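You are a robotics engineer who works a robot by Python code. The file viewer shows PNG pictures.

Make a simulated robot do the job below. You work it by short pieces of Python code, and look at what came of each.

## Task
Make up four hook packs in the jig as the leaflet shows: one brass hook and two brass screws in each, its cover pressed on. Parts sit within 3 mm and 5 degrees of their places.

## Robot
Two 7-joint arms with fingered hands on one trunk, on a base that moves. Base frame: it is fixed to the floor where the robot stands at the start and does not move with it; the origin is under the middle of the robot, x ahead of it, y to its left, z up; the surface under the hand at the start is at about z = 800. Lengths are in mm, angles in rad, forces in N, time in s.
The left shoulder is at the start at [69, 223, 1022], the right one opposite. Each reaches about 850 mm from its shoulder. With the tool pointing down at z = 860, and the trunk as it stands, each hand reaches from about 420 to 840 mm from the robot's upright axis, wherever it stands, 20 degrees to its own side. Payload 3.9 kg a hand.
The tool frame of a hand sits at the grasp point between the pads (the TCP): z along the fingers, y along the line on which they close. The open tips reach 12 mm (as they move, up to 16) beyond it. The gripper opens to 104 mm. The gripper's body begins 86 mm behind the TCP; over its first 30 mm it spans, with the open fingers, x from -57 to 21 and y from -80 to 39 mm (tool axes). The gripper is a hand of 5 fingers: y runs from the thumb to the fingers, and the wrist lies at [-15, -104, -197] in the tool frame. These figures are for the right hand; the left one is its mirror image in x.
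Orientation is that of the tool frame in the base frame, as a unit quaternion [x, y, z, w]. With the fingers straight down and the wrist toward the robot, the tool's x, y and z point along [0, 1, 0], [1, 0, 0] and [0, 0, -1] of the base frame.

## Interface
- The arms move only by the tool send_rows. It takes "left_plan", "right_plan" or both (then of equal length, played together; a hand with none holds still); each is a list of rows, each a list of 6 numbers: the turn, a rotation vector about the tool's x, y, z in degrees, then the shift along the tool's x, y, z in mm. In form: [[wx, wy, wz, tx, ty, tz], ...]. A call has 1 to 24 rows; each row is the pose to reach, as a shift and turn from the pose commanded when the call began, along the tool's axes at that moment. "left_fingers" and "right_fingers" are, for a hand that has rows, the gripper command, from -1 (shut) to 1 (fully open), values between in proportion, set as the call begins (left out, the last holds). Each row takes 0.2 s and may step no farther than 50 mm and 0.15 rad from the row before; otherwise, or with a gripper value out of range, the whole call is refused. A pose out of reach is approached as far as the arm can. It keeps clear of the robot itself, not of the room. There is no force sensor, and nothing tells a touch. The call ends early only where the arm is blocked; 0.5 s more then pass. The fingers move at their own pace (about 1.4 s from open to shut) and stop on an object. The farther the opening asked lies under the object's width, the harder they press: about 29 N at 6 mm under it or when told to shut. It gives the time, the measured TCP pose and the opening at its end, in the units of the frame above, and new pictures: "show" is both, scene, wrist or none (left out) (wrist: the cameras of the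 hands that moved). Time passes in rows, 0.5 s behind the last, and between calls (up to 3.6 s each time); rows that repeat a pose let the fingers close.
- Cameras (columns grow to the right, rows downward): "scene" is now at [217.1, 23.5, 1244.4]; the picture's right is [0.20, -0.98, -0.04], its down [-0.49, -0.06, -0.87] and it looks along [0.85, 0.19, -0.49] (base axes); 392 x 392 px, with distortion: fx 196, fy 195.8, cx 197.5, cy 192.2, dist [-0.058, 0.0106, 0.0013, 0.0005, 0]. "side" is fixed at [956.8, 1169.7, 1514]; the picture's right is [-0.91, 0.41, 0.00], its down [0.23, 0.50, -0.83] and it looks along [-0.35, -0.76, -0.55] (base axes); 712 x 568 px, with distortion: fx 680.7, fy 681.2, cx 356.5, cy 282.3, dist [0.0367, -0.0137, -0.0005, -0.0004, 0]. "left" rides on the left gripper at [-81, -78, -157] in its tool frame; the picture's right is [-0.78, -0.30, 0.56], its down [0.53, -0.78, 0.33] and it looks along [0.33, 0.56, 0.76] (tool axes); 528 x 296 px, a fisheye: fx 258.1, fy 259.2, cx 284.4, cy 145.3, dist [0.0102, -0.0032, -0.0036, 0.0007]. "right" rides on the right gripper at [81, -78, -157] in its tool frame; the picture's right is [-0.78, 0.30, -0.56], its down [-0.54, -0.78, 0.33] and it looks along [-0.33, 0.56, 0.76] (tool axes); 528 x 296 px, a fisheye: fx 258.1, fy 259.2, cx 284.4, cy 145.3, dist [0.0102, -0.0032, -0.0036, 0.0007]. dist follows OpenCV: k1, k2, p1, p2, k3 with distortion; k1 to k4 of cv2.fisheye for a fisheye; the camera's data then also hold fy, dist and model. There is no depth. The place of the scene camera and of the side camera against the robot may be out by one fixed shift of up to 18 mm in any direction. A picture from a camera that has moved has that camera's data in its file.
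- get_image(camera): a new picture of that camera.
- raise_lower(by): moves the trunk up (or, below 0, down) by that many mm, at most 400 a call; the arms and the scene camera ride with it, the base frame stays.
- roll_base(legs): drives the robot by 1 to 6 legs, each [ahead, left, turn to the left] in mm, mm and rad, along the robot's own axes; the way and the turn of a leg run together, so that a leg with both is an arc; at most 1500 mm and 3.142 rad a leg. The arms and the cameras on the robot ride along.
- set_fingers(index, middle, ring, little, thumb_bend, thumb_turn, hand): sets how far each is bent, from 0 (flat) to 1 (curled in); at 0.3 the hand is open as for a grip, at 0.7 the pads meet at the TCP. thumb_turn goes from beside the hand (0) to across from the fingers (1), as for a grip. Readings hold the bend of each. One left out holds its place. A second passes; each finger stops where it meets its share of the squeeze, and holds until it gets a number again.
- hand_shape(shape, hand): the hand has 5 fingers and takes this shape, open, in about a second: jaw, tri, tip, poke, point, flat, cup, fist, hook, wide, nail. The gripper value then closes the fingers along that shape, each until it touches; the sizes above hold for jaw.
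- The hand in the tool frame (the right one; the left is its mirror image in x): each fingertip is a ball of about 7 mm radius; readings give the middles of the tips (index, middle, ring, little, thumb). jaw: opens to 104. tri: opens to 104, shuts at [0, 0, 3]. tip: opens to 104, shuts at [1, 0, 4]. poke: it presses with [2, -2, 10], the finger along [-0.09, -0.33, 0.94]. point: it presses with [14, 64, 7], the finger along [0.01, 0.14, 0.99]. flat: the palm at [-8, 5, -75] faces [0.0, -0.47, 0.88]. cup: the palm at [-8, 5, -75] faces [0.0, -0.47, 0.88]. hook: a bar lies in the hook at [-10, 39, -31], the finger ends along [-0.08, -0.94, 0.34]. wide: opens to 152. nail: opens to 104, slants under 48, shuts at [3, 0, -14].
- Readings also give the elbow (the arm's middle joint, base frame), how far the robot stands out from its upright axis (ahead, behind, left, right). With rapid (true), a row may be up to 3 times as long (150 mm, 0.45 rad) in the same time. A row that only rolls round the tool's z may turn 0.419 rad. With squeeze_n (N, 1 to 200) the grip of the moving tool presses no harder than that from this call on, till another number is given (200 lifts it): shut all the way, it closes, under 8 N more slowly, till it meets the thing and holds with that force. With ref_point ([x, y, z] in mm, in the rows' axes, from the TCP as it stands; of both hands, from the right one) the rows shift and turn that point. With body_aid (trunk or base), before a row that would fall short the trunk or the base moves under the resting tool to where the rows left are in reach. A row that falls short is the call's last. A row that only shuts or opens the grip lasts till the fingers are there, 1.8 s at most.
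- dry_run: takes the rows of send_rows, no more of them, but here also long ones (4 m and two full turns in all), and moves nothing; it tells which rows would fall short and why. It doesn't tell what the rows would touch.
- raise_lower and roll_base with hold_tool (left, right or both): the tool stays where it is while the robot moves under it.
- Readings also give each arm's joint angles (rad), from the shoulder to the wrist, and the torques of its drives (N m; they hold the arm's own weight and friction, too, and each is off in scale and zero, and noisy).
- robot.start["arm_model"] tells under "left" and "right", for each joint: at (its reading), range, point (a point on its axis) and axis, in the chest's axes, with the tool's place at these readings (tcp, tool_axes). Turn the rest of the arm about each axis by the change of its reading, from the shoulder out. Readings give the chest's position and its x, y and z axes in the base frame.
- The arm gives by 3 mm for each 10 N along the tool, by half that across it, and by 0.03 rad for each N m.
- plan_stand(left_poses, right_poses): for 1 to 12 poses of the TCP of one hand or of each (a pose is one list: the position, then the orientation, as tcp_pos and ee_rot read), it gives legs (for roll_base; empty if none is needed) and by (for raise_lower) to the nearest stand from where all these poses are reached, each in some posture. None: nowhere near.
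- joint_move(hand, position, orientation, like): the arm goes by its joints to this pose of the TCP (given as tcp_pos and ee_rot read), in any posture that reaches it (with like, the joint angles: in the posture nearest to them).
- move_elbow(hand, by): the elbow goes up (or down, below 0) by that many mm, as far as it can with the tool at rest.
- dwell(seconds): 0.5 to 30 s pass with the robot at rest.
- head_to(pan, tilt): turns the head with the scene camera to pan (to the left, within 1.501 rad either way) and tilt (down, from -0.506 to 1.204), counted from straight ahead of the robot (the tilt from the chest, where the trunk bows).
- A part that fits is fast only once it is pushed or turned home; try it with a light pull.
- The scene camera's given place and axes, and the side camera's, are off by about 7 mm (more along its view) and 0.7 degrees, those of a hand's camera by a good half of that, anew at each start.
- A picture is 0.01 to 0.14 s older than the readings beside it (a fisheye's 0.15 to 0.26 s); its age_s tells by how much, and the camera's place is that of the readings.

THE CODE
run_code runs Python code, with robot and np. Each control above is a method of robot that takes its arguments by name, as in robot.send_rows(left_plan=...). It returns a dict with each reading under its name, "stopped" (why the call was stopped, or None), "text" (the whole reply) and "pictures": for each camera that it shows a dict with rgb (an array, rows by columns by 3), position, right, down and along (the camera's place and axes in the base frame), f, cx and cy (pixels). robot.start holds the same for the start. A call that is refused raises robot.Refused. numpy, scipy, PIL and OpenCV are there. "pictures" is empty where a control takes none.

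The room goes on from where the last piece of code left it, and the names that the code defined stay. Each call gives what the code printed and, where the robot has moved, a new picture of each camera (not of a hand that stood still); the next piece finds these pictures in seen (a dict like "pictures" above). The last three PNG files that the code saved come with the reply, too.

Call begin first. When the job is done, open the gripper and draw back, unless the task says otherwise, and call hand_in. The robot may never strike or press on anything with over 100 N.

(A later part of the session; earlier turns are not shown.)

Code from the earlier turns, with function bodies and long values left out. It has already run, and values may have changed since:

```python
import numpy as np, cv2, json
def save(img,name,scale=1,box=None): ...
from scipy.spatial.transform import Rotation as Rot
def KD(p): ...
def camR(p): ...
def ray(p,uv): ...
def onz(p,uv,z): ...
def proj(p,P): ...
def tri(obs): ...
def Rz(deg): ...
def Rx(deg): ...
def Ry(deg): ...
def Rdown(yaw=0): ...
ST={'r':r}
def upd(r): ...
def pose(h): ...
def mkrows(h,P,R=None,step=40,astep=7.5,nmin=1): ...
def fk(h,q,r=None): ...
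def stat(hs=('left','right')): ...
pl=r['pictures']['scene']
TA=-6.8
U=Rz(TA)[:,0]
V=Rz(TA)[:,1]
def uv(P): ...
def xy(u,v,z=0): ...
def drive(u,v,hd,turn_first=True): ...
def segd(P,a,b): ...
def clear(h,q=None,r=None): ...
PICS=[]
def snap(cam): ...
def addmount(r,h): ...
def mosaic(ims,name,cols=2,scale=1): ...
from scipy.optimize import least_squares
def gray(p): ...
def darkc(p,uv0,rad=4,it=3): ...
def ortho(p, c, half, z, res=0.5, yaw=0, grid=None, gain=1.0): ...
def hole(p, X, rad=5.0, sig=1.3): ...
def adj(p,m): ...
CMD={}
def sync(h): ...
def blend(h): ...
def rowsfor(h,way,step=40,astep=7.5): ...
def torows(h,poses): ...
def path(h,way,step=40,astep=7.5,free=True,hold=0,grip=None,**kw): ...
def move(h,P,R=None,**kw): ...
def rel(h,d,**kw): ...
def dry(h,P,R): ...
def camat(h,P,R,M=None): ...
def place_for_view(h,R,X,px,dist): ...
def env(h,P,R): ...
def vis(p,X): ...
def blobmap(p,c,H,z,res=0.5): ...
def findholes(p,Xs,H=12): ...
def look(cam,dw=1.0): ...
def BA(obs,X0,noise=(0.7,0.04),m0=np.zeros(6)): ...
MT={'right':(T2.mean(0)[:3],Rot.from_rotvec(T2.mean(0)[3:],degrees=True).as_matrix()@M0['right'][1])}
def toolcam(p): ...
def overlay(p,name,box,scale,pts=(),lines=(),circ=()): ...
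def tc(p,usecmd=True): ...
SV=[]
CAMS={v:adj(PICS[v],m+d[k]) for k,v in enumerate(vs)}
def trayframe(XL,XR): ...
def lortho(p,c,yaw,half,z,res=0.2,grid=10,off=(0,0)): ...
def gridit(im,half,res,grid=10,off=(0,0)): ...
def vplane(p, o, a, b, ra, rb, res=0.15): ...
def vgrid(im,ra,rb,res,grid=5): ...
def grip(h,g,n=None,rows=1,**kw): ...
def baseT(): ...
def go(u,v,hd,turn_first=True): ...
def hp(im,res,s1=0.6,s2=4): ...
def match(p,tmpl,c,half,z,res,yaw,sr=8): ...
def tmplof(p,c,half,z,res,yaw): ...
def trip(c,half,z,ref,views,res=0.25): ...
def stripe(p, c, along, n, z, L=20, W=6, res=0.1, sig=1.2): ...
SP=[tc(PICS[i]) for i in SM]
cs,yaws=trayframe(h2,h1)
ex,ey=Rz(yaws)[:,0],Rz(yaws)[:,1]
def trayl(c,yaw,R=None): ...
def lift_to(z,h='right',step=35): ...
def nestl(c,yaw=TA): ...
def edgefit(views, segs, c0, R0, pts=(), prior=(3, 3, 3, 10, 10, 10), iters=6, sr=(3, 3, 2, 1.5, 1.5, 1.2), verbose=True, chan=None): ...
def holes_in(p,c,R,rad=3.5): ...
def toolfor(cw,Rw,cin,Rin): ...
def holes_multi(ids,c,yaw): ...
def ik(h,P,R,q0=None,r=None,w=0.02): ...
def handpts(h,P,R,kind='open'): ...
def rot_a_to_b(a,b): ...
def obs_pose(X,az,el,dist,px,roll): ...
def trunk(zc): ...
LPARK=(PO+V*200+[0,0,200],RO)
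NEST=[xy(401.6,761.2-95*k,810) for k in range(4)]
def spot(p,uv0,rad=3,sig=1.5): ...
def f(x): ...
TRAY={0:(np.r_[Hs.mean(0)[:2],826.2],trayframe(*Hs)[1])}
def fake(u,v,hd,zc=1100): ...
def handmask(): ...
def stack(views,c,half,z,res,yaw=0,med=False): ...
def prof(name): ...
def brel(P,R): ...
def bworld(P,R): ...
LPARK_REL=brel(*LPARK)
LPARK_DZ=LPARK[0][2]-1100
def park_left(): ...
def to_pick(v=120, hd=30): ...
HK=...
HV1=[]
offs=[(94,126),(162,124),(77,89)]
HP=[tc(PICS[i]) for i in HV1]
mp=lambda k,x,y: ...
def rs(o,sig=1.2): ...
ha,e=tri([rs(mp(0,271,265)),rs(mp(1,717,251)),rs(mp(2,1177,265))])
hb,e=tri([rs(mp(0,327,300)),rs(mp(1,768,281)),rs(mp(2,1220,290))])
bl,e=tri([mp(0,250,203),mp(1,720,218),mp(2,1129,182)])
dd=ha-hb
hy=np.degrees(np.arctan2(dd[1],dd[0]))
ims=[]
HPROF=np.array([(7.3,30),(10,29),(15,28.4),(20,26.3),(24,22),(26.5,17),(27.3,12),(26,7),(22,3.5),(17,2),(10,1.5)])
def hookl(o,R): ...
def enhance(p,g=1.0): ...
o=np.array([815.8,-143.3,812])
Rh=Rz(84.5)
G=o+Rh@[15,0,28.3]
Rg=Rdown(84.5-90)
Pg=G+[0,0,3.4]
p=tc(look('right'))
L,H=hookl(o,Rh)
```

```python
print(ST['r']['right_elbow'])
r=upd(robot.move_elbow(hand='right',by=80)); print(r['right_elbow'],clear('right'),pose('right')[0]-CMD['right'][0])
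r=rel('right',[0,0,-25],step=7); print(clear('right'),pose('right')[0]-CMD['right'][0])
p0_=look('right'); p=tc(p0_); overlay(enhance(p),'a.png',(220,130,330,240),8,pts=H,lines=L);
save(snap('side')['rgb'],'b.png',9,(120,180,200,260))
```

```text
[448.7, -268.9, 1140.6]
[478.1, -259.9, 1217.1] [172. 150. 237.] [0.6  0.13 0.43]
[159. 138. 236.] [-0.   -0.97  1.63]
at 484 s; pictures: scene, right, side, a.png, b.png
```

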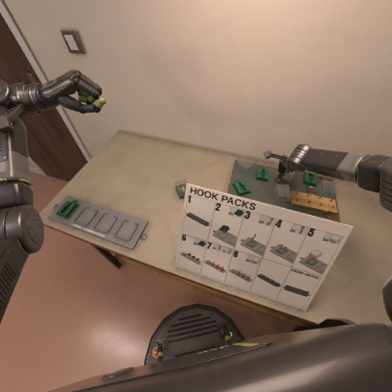

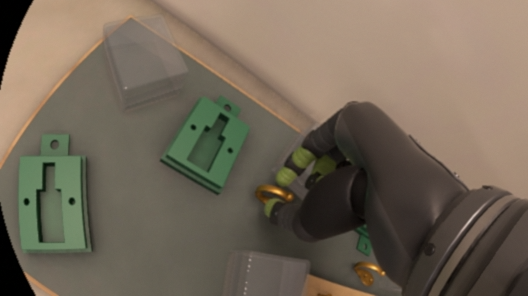

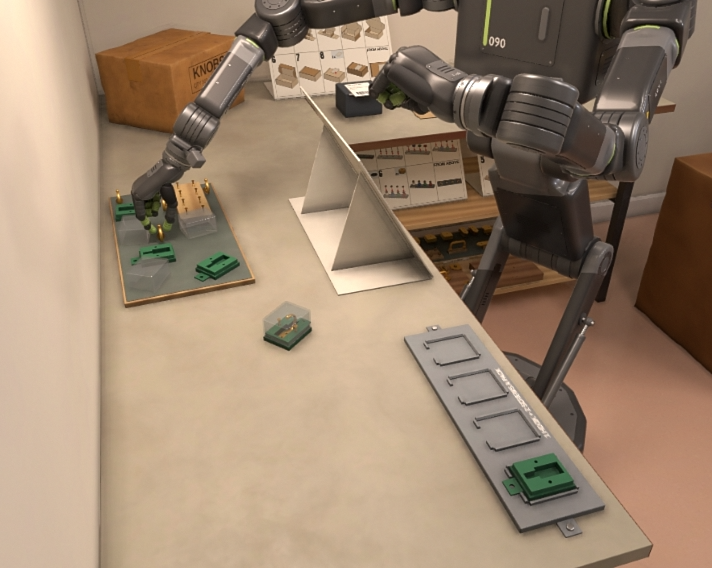

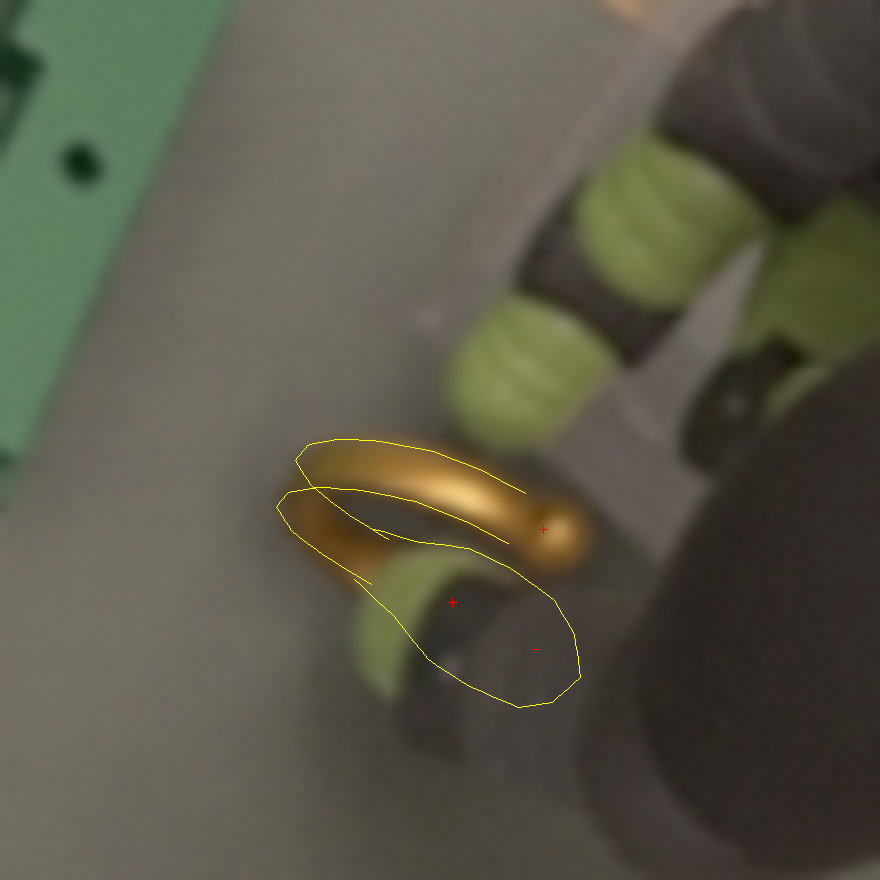

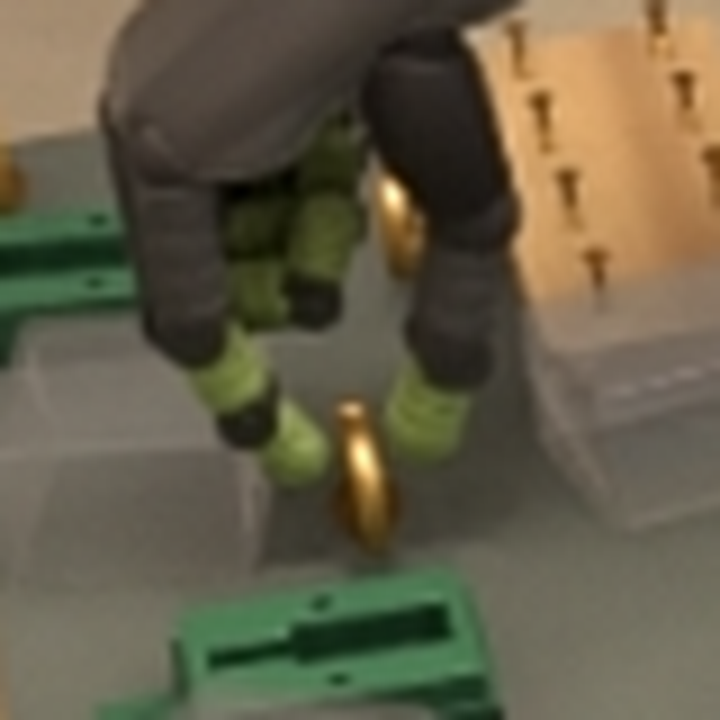

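```python
r=grip('right',-1,n=6); print(r['right_gripper_width'],r['right_fingertips'])
p1_=look('right'); print(ST['r']['right_gripper_width'])
rel('right',[0,0,6],step=3)
p2_=look('right',2); print(ST['r']['right_gripper_width'],ST['r']['right_fingertips'])
def toolpose(p):
    q=tc(p); R=camR(q)@MT[p['cam']][1].T; return q['position']-R@MT[p['cam']][0],R
P,R=toolpose(p0_); oin=R.T@(o-P); Rhin=R.T@Rh; print(oin)
Li,Hi=hookl(oin,Rhin)
mosaic([overlay(enhance(toolcam(q)),None,(240,155,310,230),9,pts=Hi,lines=Li) for q in (p1_,p2_)],'a.png',2)
save(snap('side')['rgb'],'b.png',9,(120,180,200,260))
```

```text
1.6 [[0.2, 5.7, 3.9], [-8.8, -3.3, -49.5], [-25.1, -7.3, -58.3], [-36.0, -7.5, -64.3], [0.0, -8.0, 2.6]]
0.0
0.0 [[0.2, 5.7, 3.9], [-9.2, -2.5, -58.8], [-24.7, -4.6, -64.5], [-36.6, -5.5, -71.3], [0.0, -7.1, 2.6]]
[-14.89   0.12  32.74]
at 489 s; pictures: scene, right, side, a.png, b.png
```

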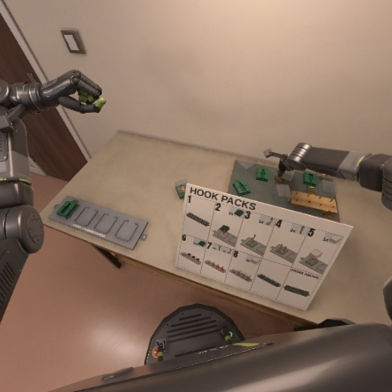

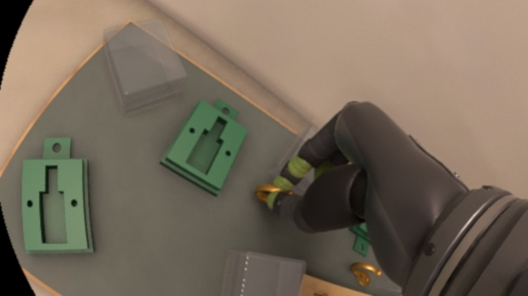

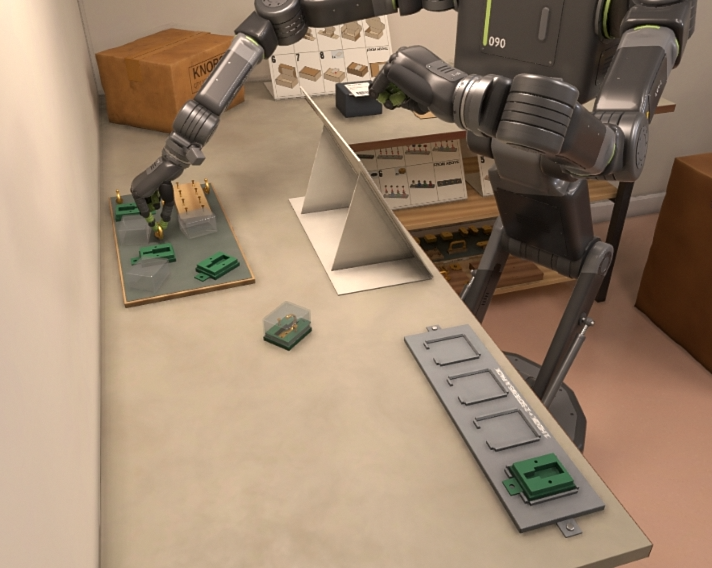

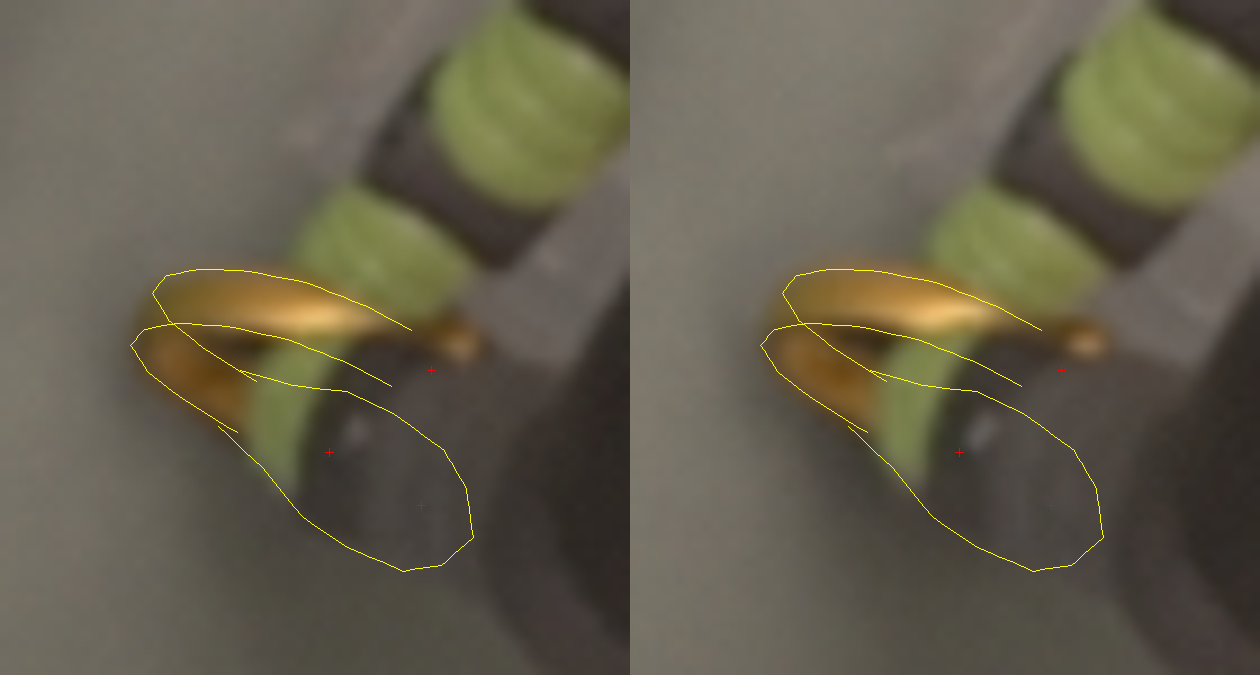

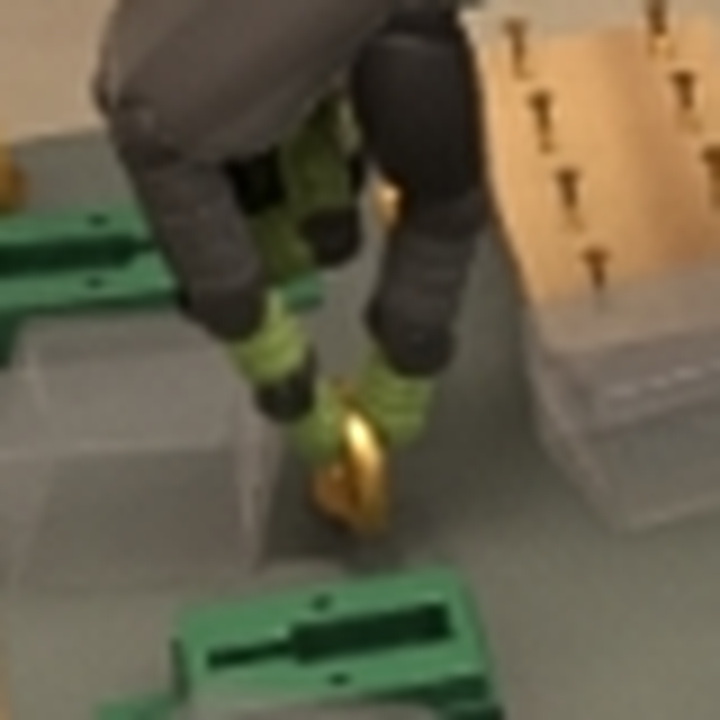

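```python
rel('right',[0,0,24],step=8); rel('right',[0,0,50],step=16)
p3_=look('right'); overlay(enhance(toolcam(p3_)),'a.png',(240,155,310,230),9,pts=Hi,lines=Li)
rf=fake(60,761+430,-42,1270); X=NEST[0]+[0,0,20]
Wr,rr=handpts('right',NEST[0]+[0,0,42],Rdown(TA-90)); Wr2,_=handpts('right',NEST[0]+[0,0,100],Rdown(TA-90)); Wr=np.r_[Wr,Wr2]; rr=np.r_[rr,rr]
ql=np.array(ST['r']['left_joint angles'])
for az,el,dist in [(20,27,160),(45,25,170),(70,25,170),(100,25,170),(125,27,170)]:
  for px in [(475,150),(470,70),(460,220)]:
    for roll in range(0,360,12):
        P,R=obs_pose(X,az,el,dist,px,roll); W,rw=handpts('left',P,R,'fist')
        dz=(W[:,2]-rw).min()-808; dd=(np.linalg.norm(W[:,None]-Wr[None],axis=2)-rw[:,None]-rr[None]).min()
        if dz<28 or dd<30: continue
        q,e=ik('left',P,R,ql,rf)
        if e<0.02: print(az,el,dist,px,roll,'dz %.0f dd %.0f'%(dz,dd),q,'TCP',uv(P).round(),round(P[2]))
```

```text
45 25 170 (470, 70) 48 dz 33 dd 35 [ 1.23  0.24 -2.08  0.98 -0.13  1.12 -1.55] TCP [316. 864.] 902
70 25 170 (470, 70) 276 dz 40 dd 40 [ 0.73 -0.11 -0.06  0.57  1.58 -0.66 -2.04] TCP [549. 740.] 863
100 25 170 (475, 150) 324 dz 32 dd 32 [ 0.29 -0.3   0.12  1.12  1.66 -0.35 -1.96] TCP [528. 799.] 861
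100 25 170 (470, 70) 96 dz 40 dd 32 [ 0.63  0.18 -1.29  1.44  0.59 -0.3  -2.43] TCP [272. 747.] 908
125 27 170 (475, 150) 0 dz 36 dd 37 [ 0.08 -0.3  -0.21  1.32  1.19  0.35 -1.41] TCP [501. 847.] 863
125 27 170 (470, 70) 144 dz 44 dd 38 [ 0.57 -0.12 -1.2   1.21 -0.31 -0.56 -1.59] TCP [292. 691.] 909
at 492 s; pictures: scene, right, side, a.png
```

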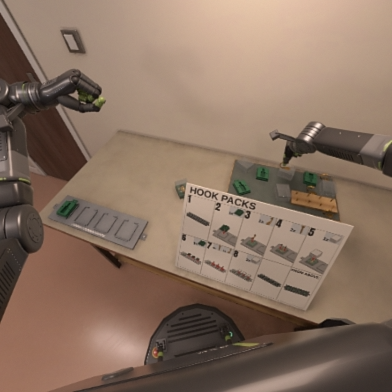

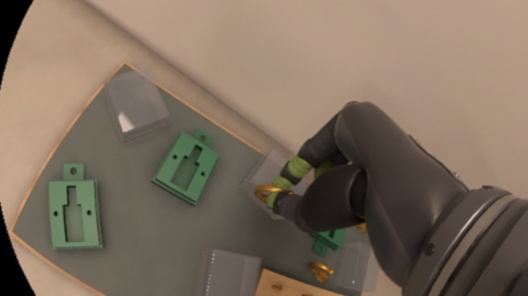

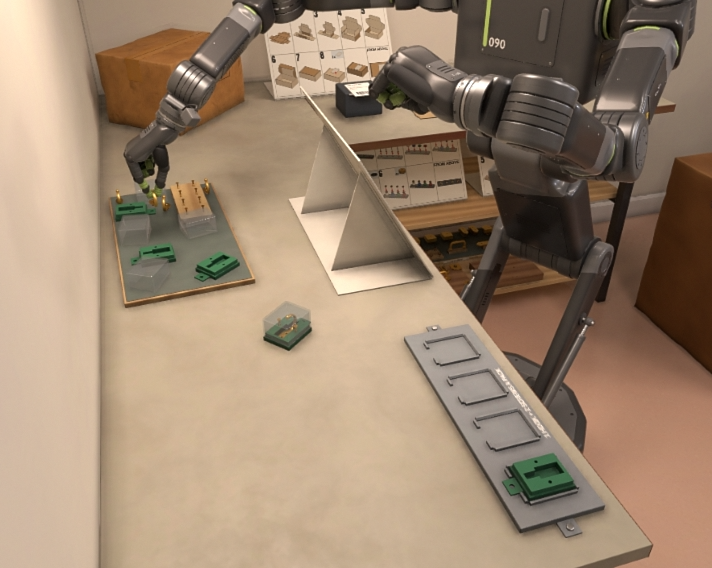

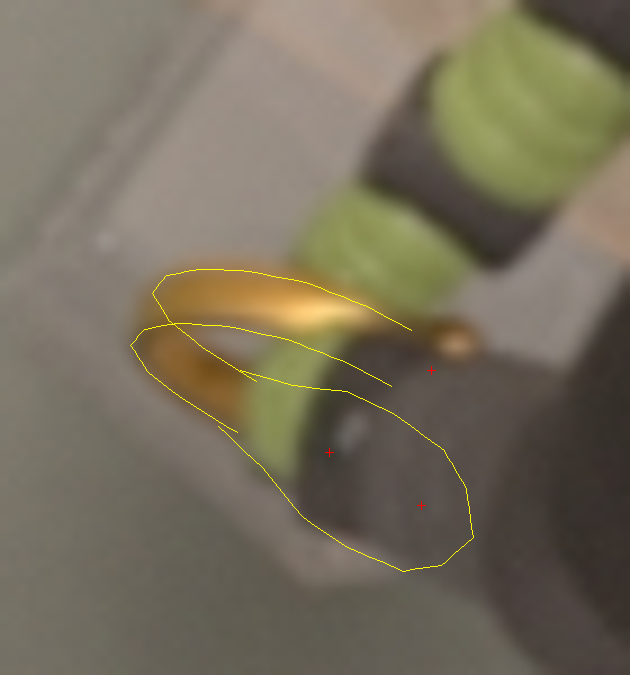

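```python
f=lambda *a: np.array(a,float)/2.5
print('shelf feet',[uv(x) for x in onz(pl,[f(410,265),f(192,291)],0)],'bin',uv(onz(pl,f(475,250),0)[0]),'corner',uv(onz(pl,f(594,205),0)[0]))
def elbow_up(h='right',target=None):
    r=ST['r']; sh=r['chest position'][2]; by=(target or sh-45)-r[h+'_elbow'][2]
    if by>15: upd(robot.move_elbow(hand=h,by=float(by)))
def carry(yawrel=-20):
    P,R=CMD['right']
    if P[2]<930: lift_to(930,step=15)
    P,R=CMD['right']; Pc,Rc=bworld([560,-230,1150],Rdown(yawrel))
    Pm=P-U*max(0,P@U-780); Pm[2]=1090
    path('right',[(Pm,R),(Pc,Rc)],step=30,astep=6)
carry(-30); stat(['right'])
```

```text
shelf feet [array([ -76.83, 2302.88]), array([-1136.44,  2293.08])] bin [ 256.44 2377.53] corner [ 972.97 2717.79]
right [ 696.4  100.4 1149.9] ypr [-6.49  0.17  0.15] w 0.0 elb [501.2, -191.5, 1345.4] q [1.871, 0.698, -1.751, 1.655, 1.157, -1.494, 1.48]
base [91.4, 87.3, 0.41] chest [68.9, 75.4, 1271.9] pitch 0.2 trunk [-385.0, 7.0] t 497.0
at 497 s; pictures: scene, right, side
```

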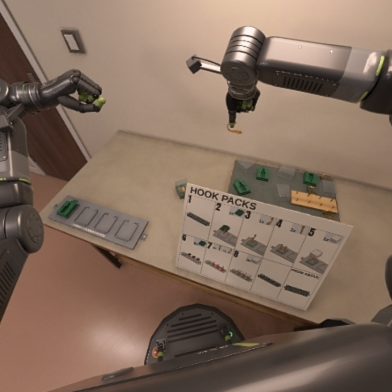

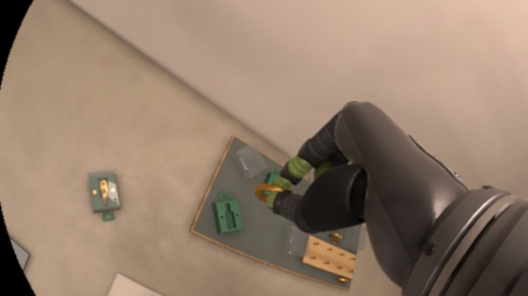

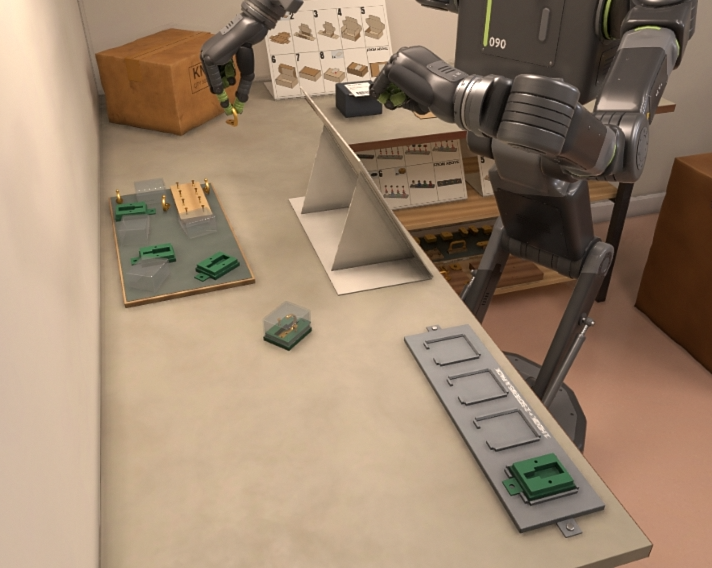

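```python
LPARK_REL=(LPARK_REL[0]+[0,130,0],LPARK_REL[1]); park_left()
move('right',*bworld([580,-140,1150],Rdown(-35)),step=25)
go(40,680,30); go(60,761+430,-42,turn_first=True); stat()
def find_obs(X,az,el,dist,Rr,zr=(42,100),pxs=((475,150),(470,110),(470,70),(460,200))):
    Ws=[handpts('right',X*[1,1,0]+[0,0,810+z],Rr) for z in zr]; Wr=np.vstack([w[0] for w in Ws]); rr=np.hstack([w[1] for w in Ws]); best=None
    for px in pxs:
        for roll in range(240,345,4):
            P,R=obs_pose(X,az,el,dist,px,roll); W,rw=handpts('left',P,R,'fist')
            dz=(W[:,2]-rw).min()-808; dd=(np.linalg.norm(W[:,None]-Wr[None],axis=2)-rw[:,None]-rr[None]).min()
            sc=min(dz,dd)
            if sc>20 and (best is None or sc>best[0]):
                q,e=ik('left',P,R)
                if e<0.02 and q[3]>0.45: best=(sc,P,R,px,roll,q)
    return best
b=find_obs(NEST[0]+[0,0,20],82,26,170,Rdown(TA-90)); print(b)
```

```text
resync left [-7.35  6.5  -0.19] [-0.04  0.07  0.25]
resync right [-6.02  9.75 -0.67] [-0.25 -0.05  0.39]
resync left [-4.3  -6.15 -0.8 ] [ 0.06 -0.12 -0.43]
resync right [-5.37 -4.95  2.1 ] [-0.1  -0.23 -0.21]
left [ 758.8  899.7 1232.3] ypr [-138.78  -50.75    2.08] w 0.0 elb [671.6, 1180.7, 1199.0] q [1.262, 0.408, -0.023, 0.632, 1.789, -1.862, -1.251]
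right [ 484.9  656.3 1151.5] ypr [-83.93  -0.23  -0.01] w 0.0 elb [151.9, 730.6, 1355.0] q [1.852, 0.414, -1.74, 1.463, 1.183, -1.59, 1.635]
base [208.8, 1182.5, -0.857] chest [192.2, 1202.8, 1269.9] pitch 0.2 trunk [-383.0, 8.0] t 510.6
(np.float64(36.55144517359247), array([617.94, 687.47, 864.93]), array([[ 1.  ,  0.04,  0.02],
       [ 0.04, -0.63, -0.77],
       [-0.02,  0.77, -0.63]]), (475, 150), 304, array([ 0.55, -0.21,  0.13,  0.76,  1.62, -0.64, -1.94]))
at 511 s; pictures: scene, right, left, side
```

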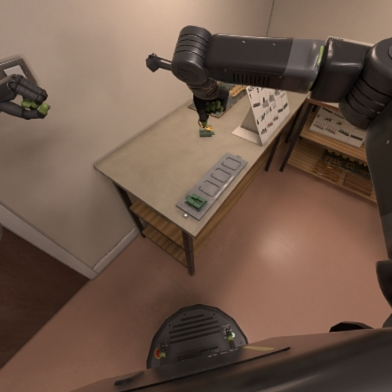

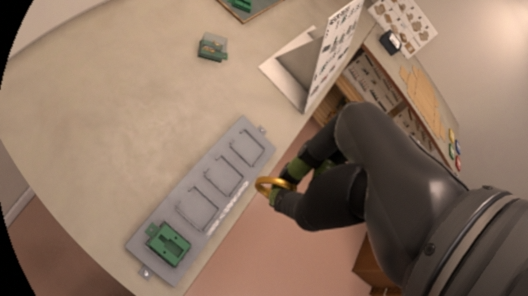

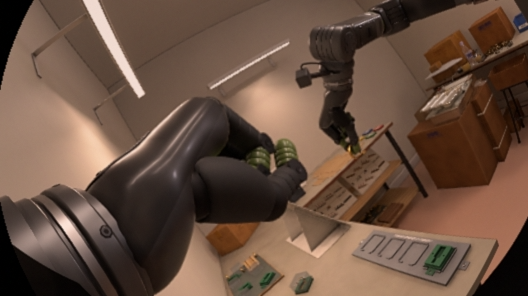

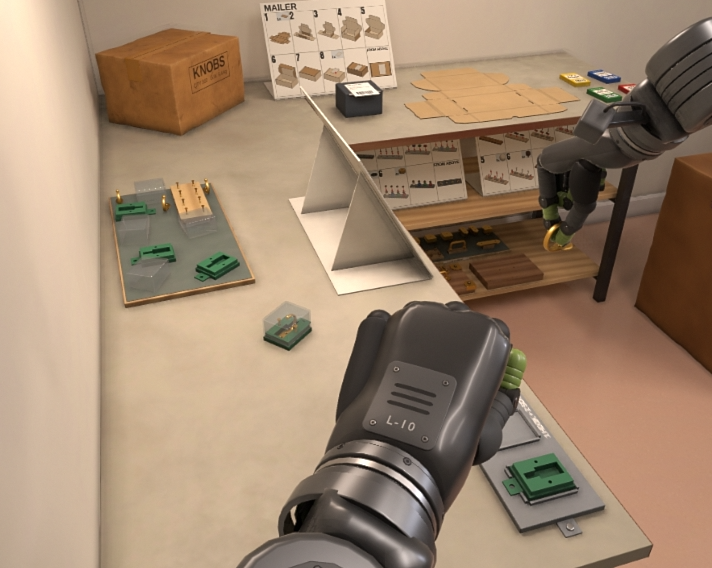

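```python
Rp=Rdown(TA-90)
path('right',[(NEST[0]+[0,-20,200],Rp),(NEST[0]+U*10+[0,0,75],None)],step=35)
_,PO,RO=b[:3]
path('left',[(PO+V*90+U*50+[0,0,200],RO),(PO+V*40+[0,0,60],RO),(PO,RO)]); stat()
pr_=look('right'); pl_=look('left',0)
overlay(enhance(toolcam(pr_)),'a.png',(240,155,310,230),9,pts=Hi,lines=Li)
overlay(enhance(tc(pl_)),'b.png',(380,20,528,220),5,pts=trayl(*TRAY[0])[1]);
```

```text
left [619.3 685.4 865.8] ypr [-86.   -50.63  -2.02] w 0.0 elb [482.5, 1160.4, 1004.9] q [0.553, -0.08, -0.202, 0.778, 1.967, -0.503, -1.974]
right [497.1 703.5 884. ] ypr [-96.77   0.1   -0.24] w 0.0 elb [218.5, 756.7, 1204.5] q [1.4, 0.194, -1.925, 1.276, 0.918, -1.456, 2.119]
base [208.8, 1182.5, -0.857] chest [190.2, 1201.6, 1268.7] pitch 0.1 trunk [-383.0, 8.0] t 517.1
at 518 s; pictures: scene, right, left, side, a.png, b.png
```

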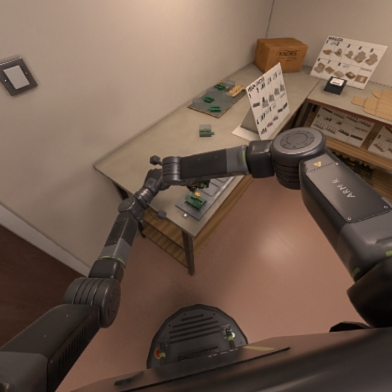

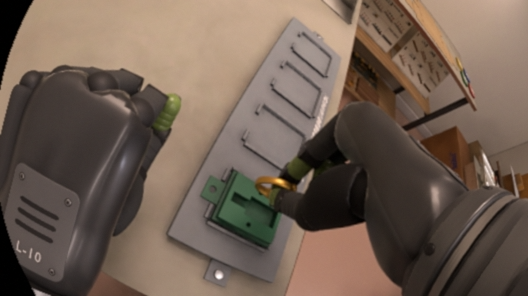

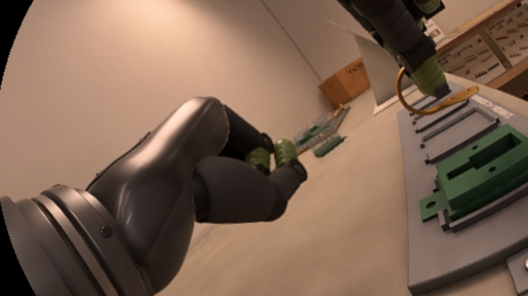

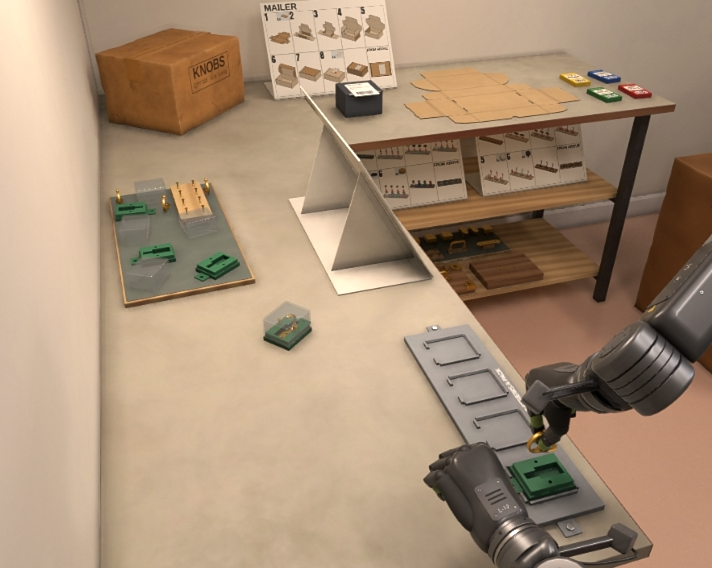

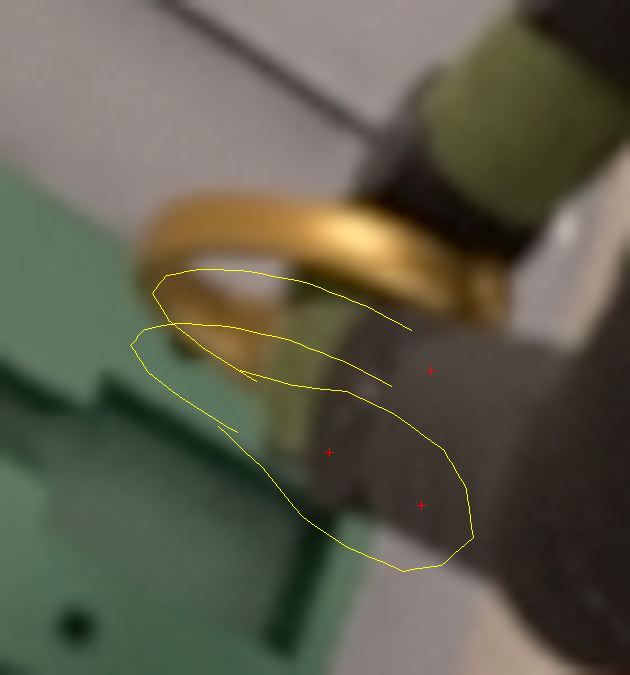

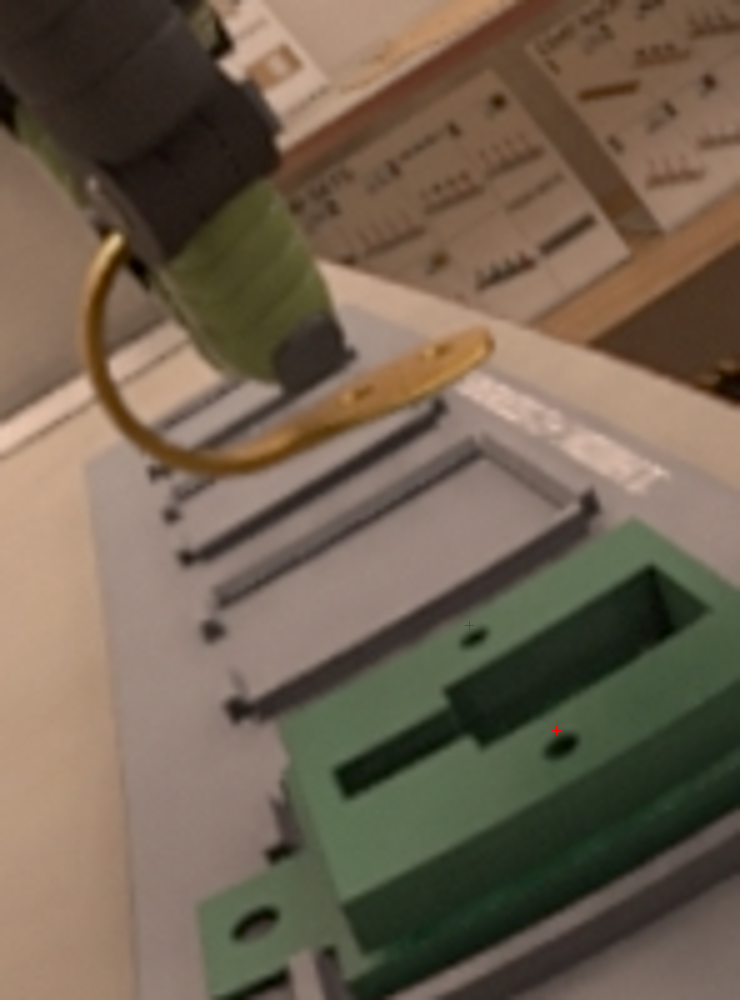

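```python
def localize(p,k,which=(0,1),rad=4.5,sd=1.0,verbose=True,extra=()):
    p=tc(p) if 'loc' not in p else p; Hh=trayl(*TRAY[k])[1]; ob=list(extra)
    for j in which:
        q,cst=spot(p,proj(p,Hh[j])[0],rad)
        if cst>0.3: ob.append((Hh[j],q))
    def f(x):
        q=dict(p); q['position']=p['position']+x
        return np.r_[np.ravel([(proj(q,X)[0]-u_)/0.15 for X,u_ in ob]),x/sd]
    so=least_squares(f,np.zeros(3)); q=dict(p); q['position']=p['position']+so.x; q['loc']=so.x
    if verbose: print('loc',p['cam'],len(ob),so.x,np.round(so.fun[:-3]*0.15,2))
    return q
PLc=localize(pl_,0); PRc=localize(pr_,0)
CL=np.vstack([np.linspace(a,b_,8) for a,b_ in zip(np.r_[HPROF,[(0,1.5)]][:-1],np.r_[HPROF,[(0,1.5)]][1:])]); CL=np.c_[CL[:,0],np.zeros(len(CL)),CL[:,1]]
def fithook(pts,curve,o0,R0,prior=(15,15,15,25,25,25)):
    def T(x,X): return np.array(X,float)@(Rot.from_rotvec(x[3:],degrees=True).as_matrix()@R0).T+o0+x[:3]
    def f(x):
        e=[]
        for p,X,q in pts: e+=list((proj(p,T(x,X))[0]-q)/0.5)
        for p,qs in curve:
            C=proj(p,T(x,CL)); A,B=C[:-1],C[1:]; D=B-A
            for q in qs:
                t=np.clip(((q-A)*D).sum(1)/np.maximum((D*D).sum(1),1e-9),0,1); e.append(np.linalg.norm(A+D*t[:,None]-q,axis=1).min()/0.6)
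        return np.r_[e,x/np.array(prior)]
    so=least_squares(f,np.zeros(6),loss='soft_l1'); x=so.x
    print('fit',x,'sd',np.sqrt(np.diag(np.linalg.inv(so.jac.T@so.jac))),'res',np.round(so.fun[:-6],1))
    return o0+x[:3],Rot.from_rotvec(x[3:],degrees=True).as_matrix()@R0
fl=lambda x,y:np.array([380+x/5-.5,20+y/5-.5]); fr=lambda x,y:np.array([240+x/9-.5,155+y/9-.5])
def toolof(p):
    R=camR(p)@MT[p['cam']][1].T; return p['position']-R@MT[p['cam']][0],R
Pt,Rt_=toolof(PRc)
o1,R1=fithook([(PLc,(0,0,2.3),fl(360,395)),(PLc,(-12.1,0,2.3),fl(437,352)),(PRc,(7.3,0,30),fr(484,298))],
  [(PLc,[fl(*a) for a in [(115,243),(92,320),(110,400),(160,450),(225,462),(300,432)]]),(PRc,[fr(*a) for a in [(420,265),(350,238),(250,218),(190,222),(215,330)]])],Pt+Rt_@oin+[0,0,10],Rt_@Rhin)
print('in tool',Rt_.T@(o1-Pt),'ypr rel table',Rot.from_matrix(Rz(-TA)@R1).as_euler('ZYX',degrees=True))
L1,H1=hookl(o1,R1); print('arm top in tool',(np.c_[HPROF[:5,0],np.zeros(5),HPROF[:5,1]]@R1.T+o1-Pt)@Rt_)
mosaic([overlay(enhance(PRc),None,(240,155,310,230),8,pts=H1,lines=L1),overlay(enhance(PLc),None,(385,45,490,130),7,pts=H1,lines=L1)],'a.png',2)
print(ST['r']['right_fingertips'])
```

```text
loc left 2 [-0.31 -0.99  1.56] [-0.04 -0.01  0.03 -0.01]
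loc right 2 [-1.56 -0.58  1.08] [-0.32 -0.11  0.38  0.11]
fit [10.52  0.12  3.23  4.36 -8.41  2.27] sd [0.38 0.9  0.36 1.51 0.96 1.79] res [-3.5 -0.8  1.   0.6 -2.7 -0.8  4.9  2.6  0.4  0.   3.3  2.6  0.7  0.2  0.2  0.   0.5]
in tool [-4.51 -1.26 19.47] ypr rel table [ 1.88 -7.64  5.23]
arm top in tool [[ -1.29   1.28 -11.13]
 [  1.52   1.11 -10.51]
 [  6.55   0.9  -10.6 ]
 [ 11.78   0.56  -9.21]
 [ 16.32   0.04  -5.52]]
[[1.6, 3.7, 4.4], [-8.0, -3.0, -53.7], [-25.4, -5.6, -60.8], [-37.2, -7.3, -66.8], [-0.5, -5.3, 2.8]]
at 518 s; pictures: a.png
```

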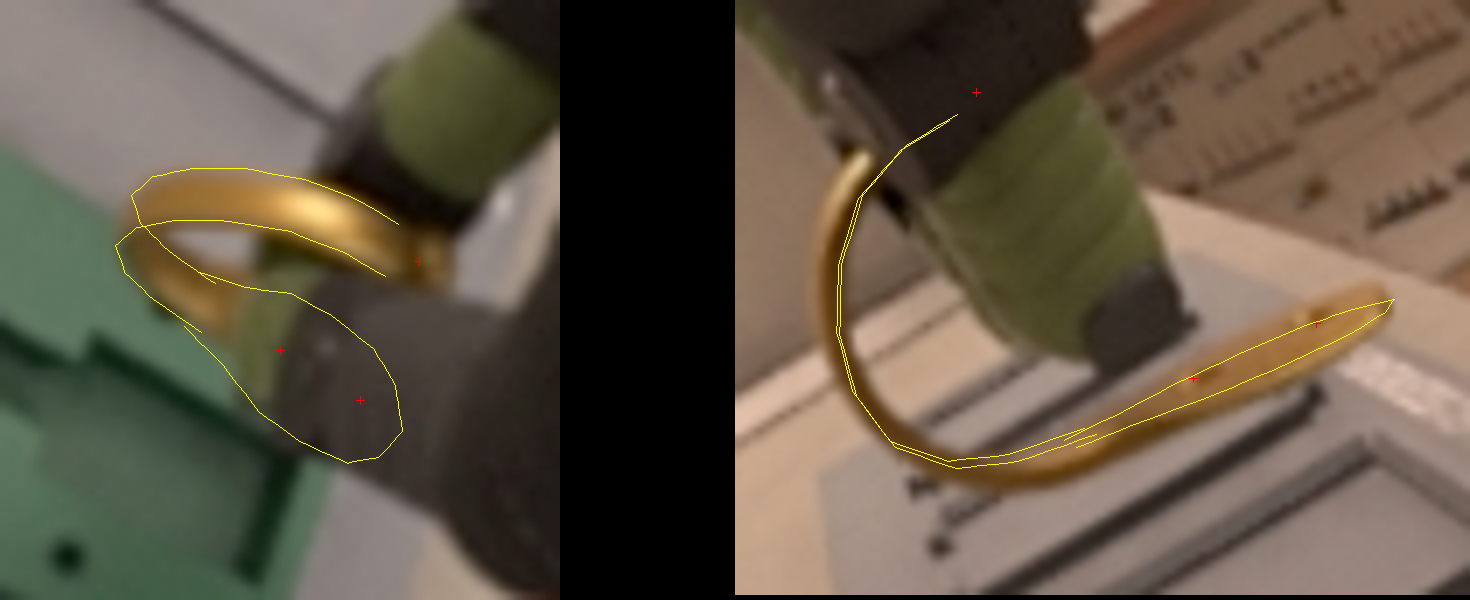

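```python
im=vplane(enhance(PLc),o1,R1[:,0],R1[:,2],(-25,36),(-8,38),0.08); 
im2=vplane(enhance(SP[3]),np.r_[cs[:2],808]-ex*4.8,ex,[0,0,1],(-25,36),(-8,38),0.08)
mosaic([vgrid(im,(-25,36),(-8,38),0.08),vgrid(im2,(-25,36),(-8,38),0.08)],'a.png',2)
```

```text
at 518 s; pictures: a.png
```

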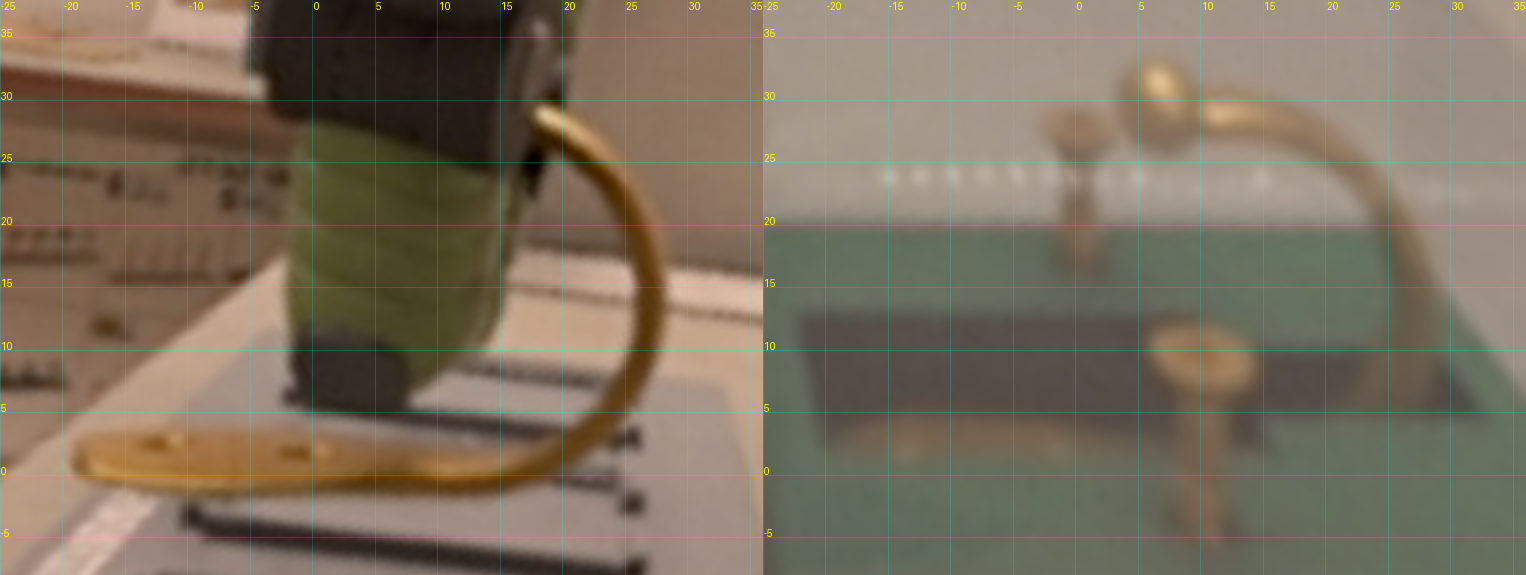

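```python
HPROF=np.array([(7.3,31),(12,30.3),(17,29.2),(21.5,26.6),(25,22.3),(26.8,17),(26.7,13),(24.6,7.8),(21,4),(17,1.9),(12,1.1)])
CL=np.vstack([np.linspace(a,b_,8) for a,b_ in zip(np.r_[HPROF,[(0,1.3)]][:-1],np.r_[HPROF,[(0,1.3)]][1:])]); CL=np.c_[CL[:,0],np.zeros(len(CL)),CL[:,1]]
def hookl(o,R):
    T=lambda L:np.array(L,float)@R.T+o
    pl=[(-19.4,0),(-17,4.5),(-13,7),(-6,7.7),(0,7.2),(6,4.7),(12,3.2)]
    L=[T([(x,y,1.2) for x,y in pl]),T([(x,-y,1.2) for x,y in pl]),T([(x,2.9,z) for x,z in HPROF[1:]]),T([(x,-2.9,z) for x,z in HPROF[1:]])]
    return L,T([(0,0,2.8),(-12.1,0,2.8),(7.3,0,31)])
o1,R1=fithook([(PLc,(0,0,2.8),fl(356,394)),(PLc,(-12.1,0,2.8),fl(433,353)),(PRc,(7.3,0,31),fr(484,298))],
  [(PLc,[fl(*a) for a in [(115,243),(92,320),(110,400),(160,450),(225,462),(300,432)]]),(PRc,[fr(*a) for a in [(420,265),(350,238),(250,218),(190,222),(215,330)]])],o1,R1)
print(Rot.from_matrix(Rz(-TA)@R1).as_euler('ZYX',degrees=True))
def objmove(o_now,R_now,o_to,R_to,h='right',**kw):
    D=R_to@R_now.T; P,R=CMD[h]; Pt=ST.get('Pt',P)
    return move(h,P+(np.array(o_to)+D@(Pt-o_now)-Pt),D@R,free=False,**kw)
def hook_target(k,dz=0):
    c,yaw=TRAY[k]; return c+Rz(yaw)@[-4.6,0,-9+dz],Rz(yaw)
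ST['Pt']=Pt
objmove(o1,R1,*hook_target(0,15),step=12)
pr_=look('right'); pl_=look('left',0); PLc=localize(pl_,0); PRc=localize(pr_,0)
L1,H1=hookl(*hook_target(0,15)); LT=trayl(*TRAY[0])[0][1:2]
mosaic([overlay(enhance(PRc),None,(235,150,315,240),8,pts=H1,lines=L1+LT),overlay(enhance(PLc),None,(420,95,528,200),7,pts=H1,lines=L1+LT)],'a.png',2)
```

```text
fit [ 0.18 -1.06 -0.62 -2.36  0.6   1.45] sd [0.26 0.73 0.23 1.32 0.87 1.57] res [-3.2 -0.1  0.6  0.1 -3.1 -0.9  2.5  0.1  0.1  1.7  1.   0.2  0.5  0.1  0.   0.   0.5]
[ 3.64 -7.21  2.81]
loc left 2 [ -3.17 -10.61  -5.55] [-0.4  -1.41  0.53  1.72]
loc right 1 [-0.84 -0.97  0.89] [ 0.03 -0.01]
at 520 s; pictures: scene, right, side, a.png
```

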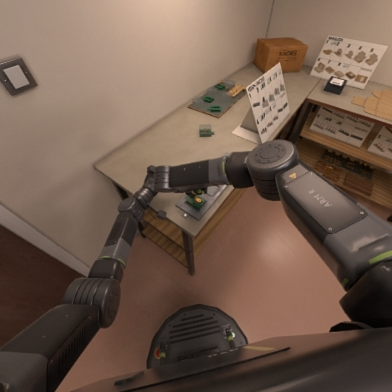

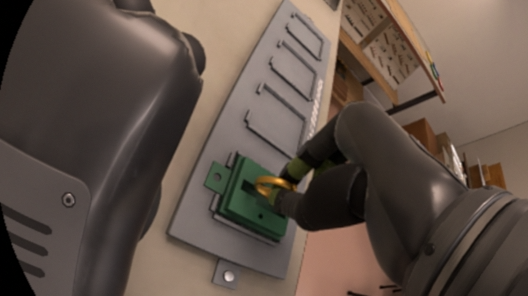

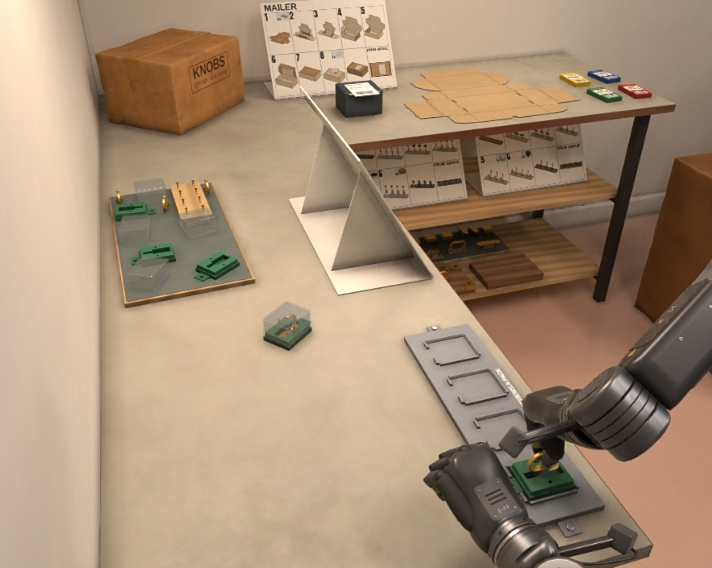

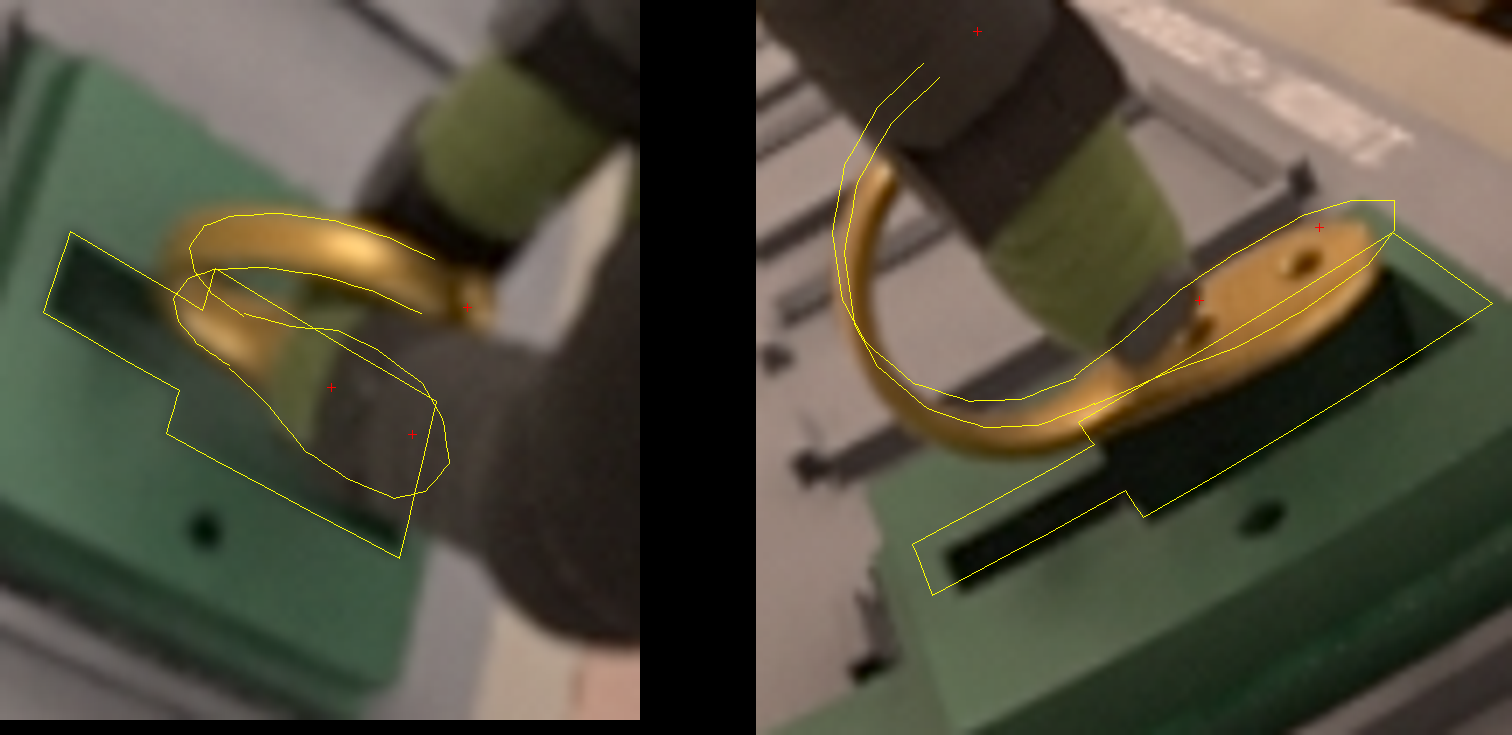

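```python
def gap():
    W,rw=handpts('left',*CMD['left'],'fist'); W2,r2=handpts('right',*CMD['right']); return (np.linalg.norm(W[:,None]-W2[None],axis=2)-rw[:,None]-r2[None]).min()
print('gap',gap())
c,yaw=TRAY[0]; TW=lambda X,k=0:TRAY[k][0]+Rz(TRAY[k][1])@np.array(X,float)
fl=lambda x,y:np.array([420+(x-756)/7-.5,95+y/7-.5]); fr=lambda x,y:np.array([235+x/8-.5,150+y/8-.5])
PLc=localize(pl_,0,which=(0,),extra=[(TW((26,4.8,0)),fl(957,592)),(TW((26,-4.8,0)),fl(939,551)),(TW((-26,9.9,0)),fl(1476,327))])
PRc=localize(pr_,0,which=(0,),extra=[(TW((26,4.8,0)),fr(45,310)),(TW((26,-4.8,0)),fr(70,233))])
o2,R2=fithook([(PLc,(0,0,2.8),fl(1193,332)),(PLc,(-12.1,0,2.8),fl(1303,263)),(PRc,(7.3,0,31),fr(478,300))],
  [(PLc,[fl(*a) for a in [(878,178),(853,245),(857,320),(897,395),(965,435),(1040,430),(1100,400)]]),(PRc,[fr(*a) for a in [(420,270),(350,247),(260,230),(195,240),(215,330)]])],*hook_target(0,15))
L1,H1=hookl(o2,R2)
mosaic([overlay(enhance(PRc),None,(235,150,315,240),8,pts=H1,lines=L1+LT),overlay(enhance(PLc),None,(420,95,528,200),7,pts=H1,lines=L1+LT)],'a.png',2)
print('rel tray',Rz(yaw).T@(o2-c),Rot.from_matrix(Rz(-yaw)@R2).as_euler('ZYX',degrees=True))
```

```text
gap 12.004117761457962
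loc left 4 [-0.18 -0.39  1.51] [ 0.21  0.57 -0.06 -0.34  0.16  0.05 -0.3  -0.29]
loc right 3 [-0.67 -0.83  1.13] [-0.16  0.32  0.14 -0.25  0.05 -0.09]
fit [ 2.21  1.46  0.96  2.66 -0.81 -1.17] sd [0.24 0.68 0.3  1.29 0.97 1.42] res [-1.1 -0.3  0.1  0.3 -4.1 -0.6  0.1  0.3  0.1  0.9  1.5  0.5  0.4  0.9  0.4  0.   0.4  0.9]
rel tray [-2.58  1.72  6.96] [-1.18 -0.45  2.74]
at 520 s; pictures: a.png
```

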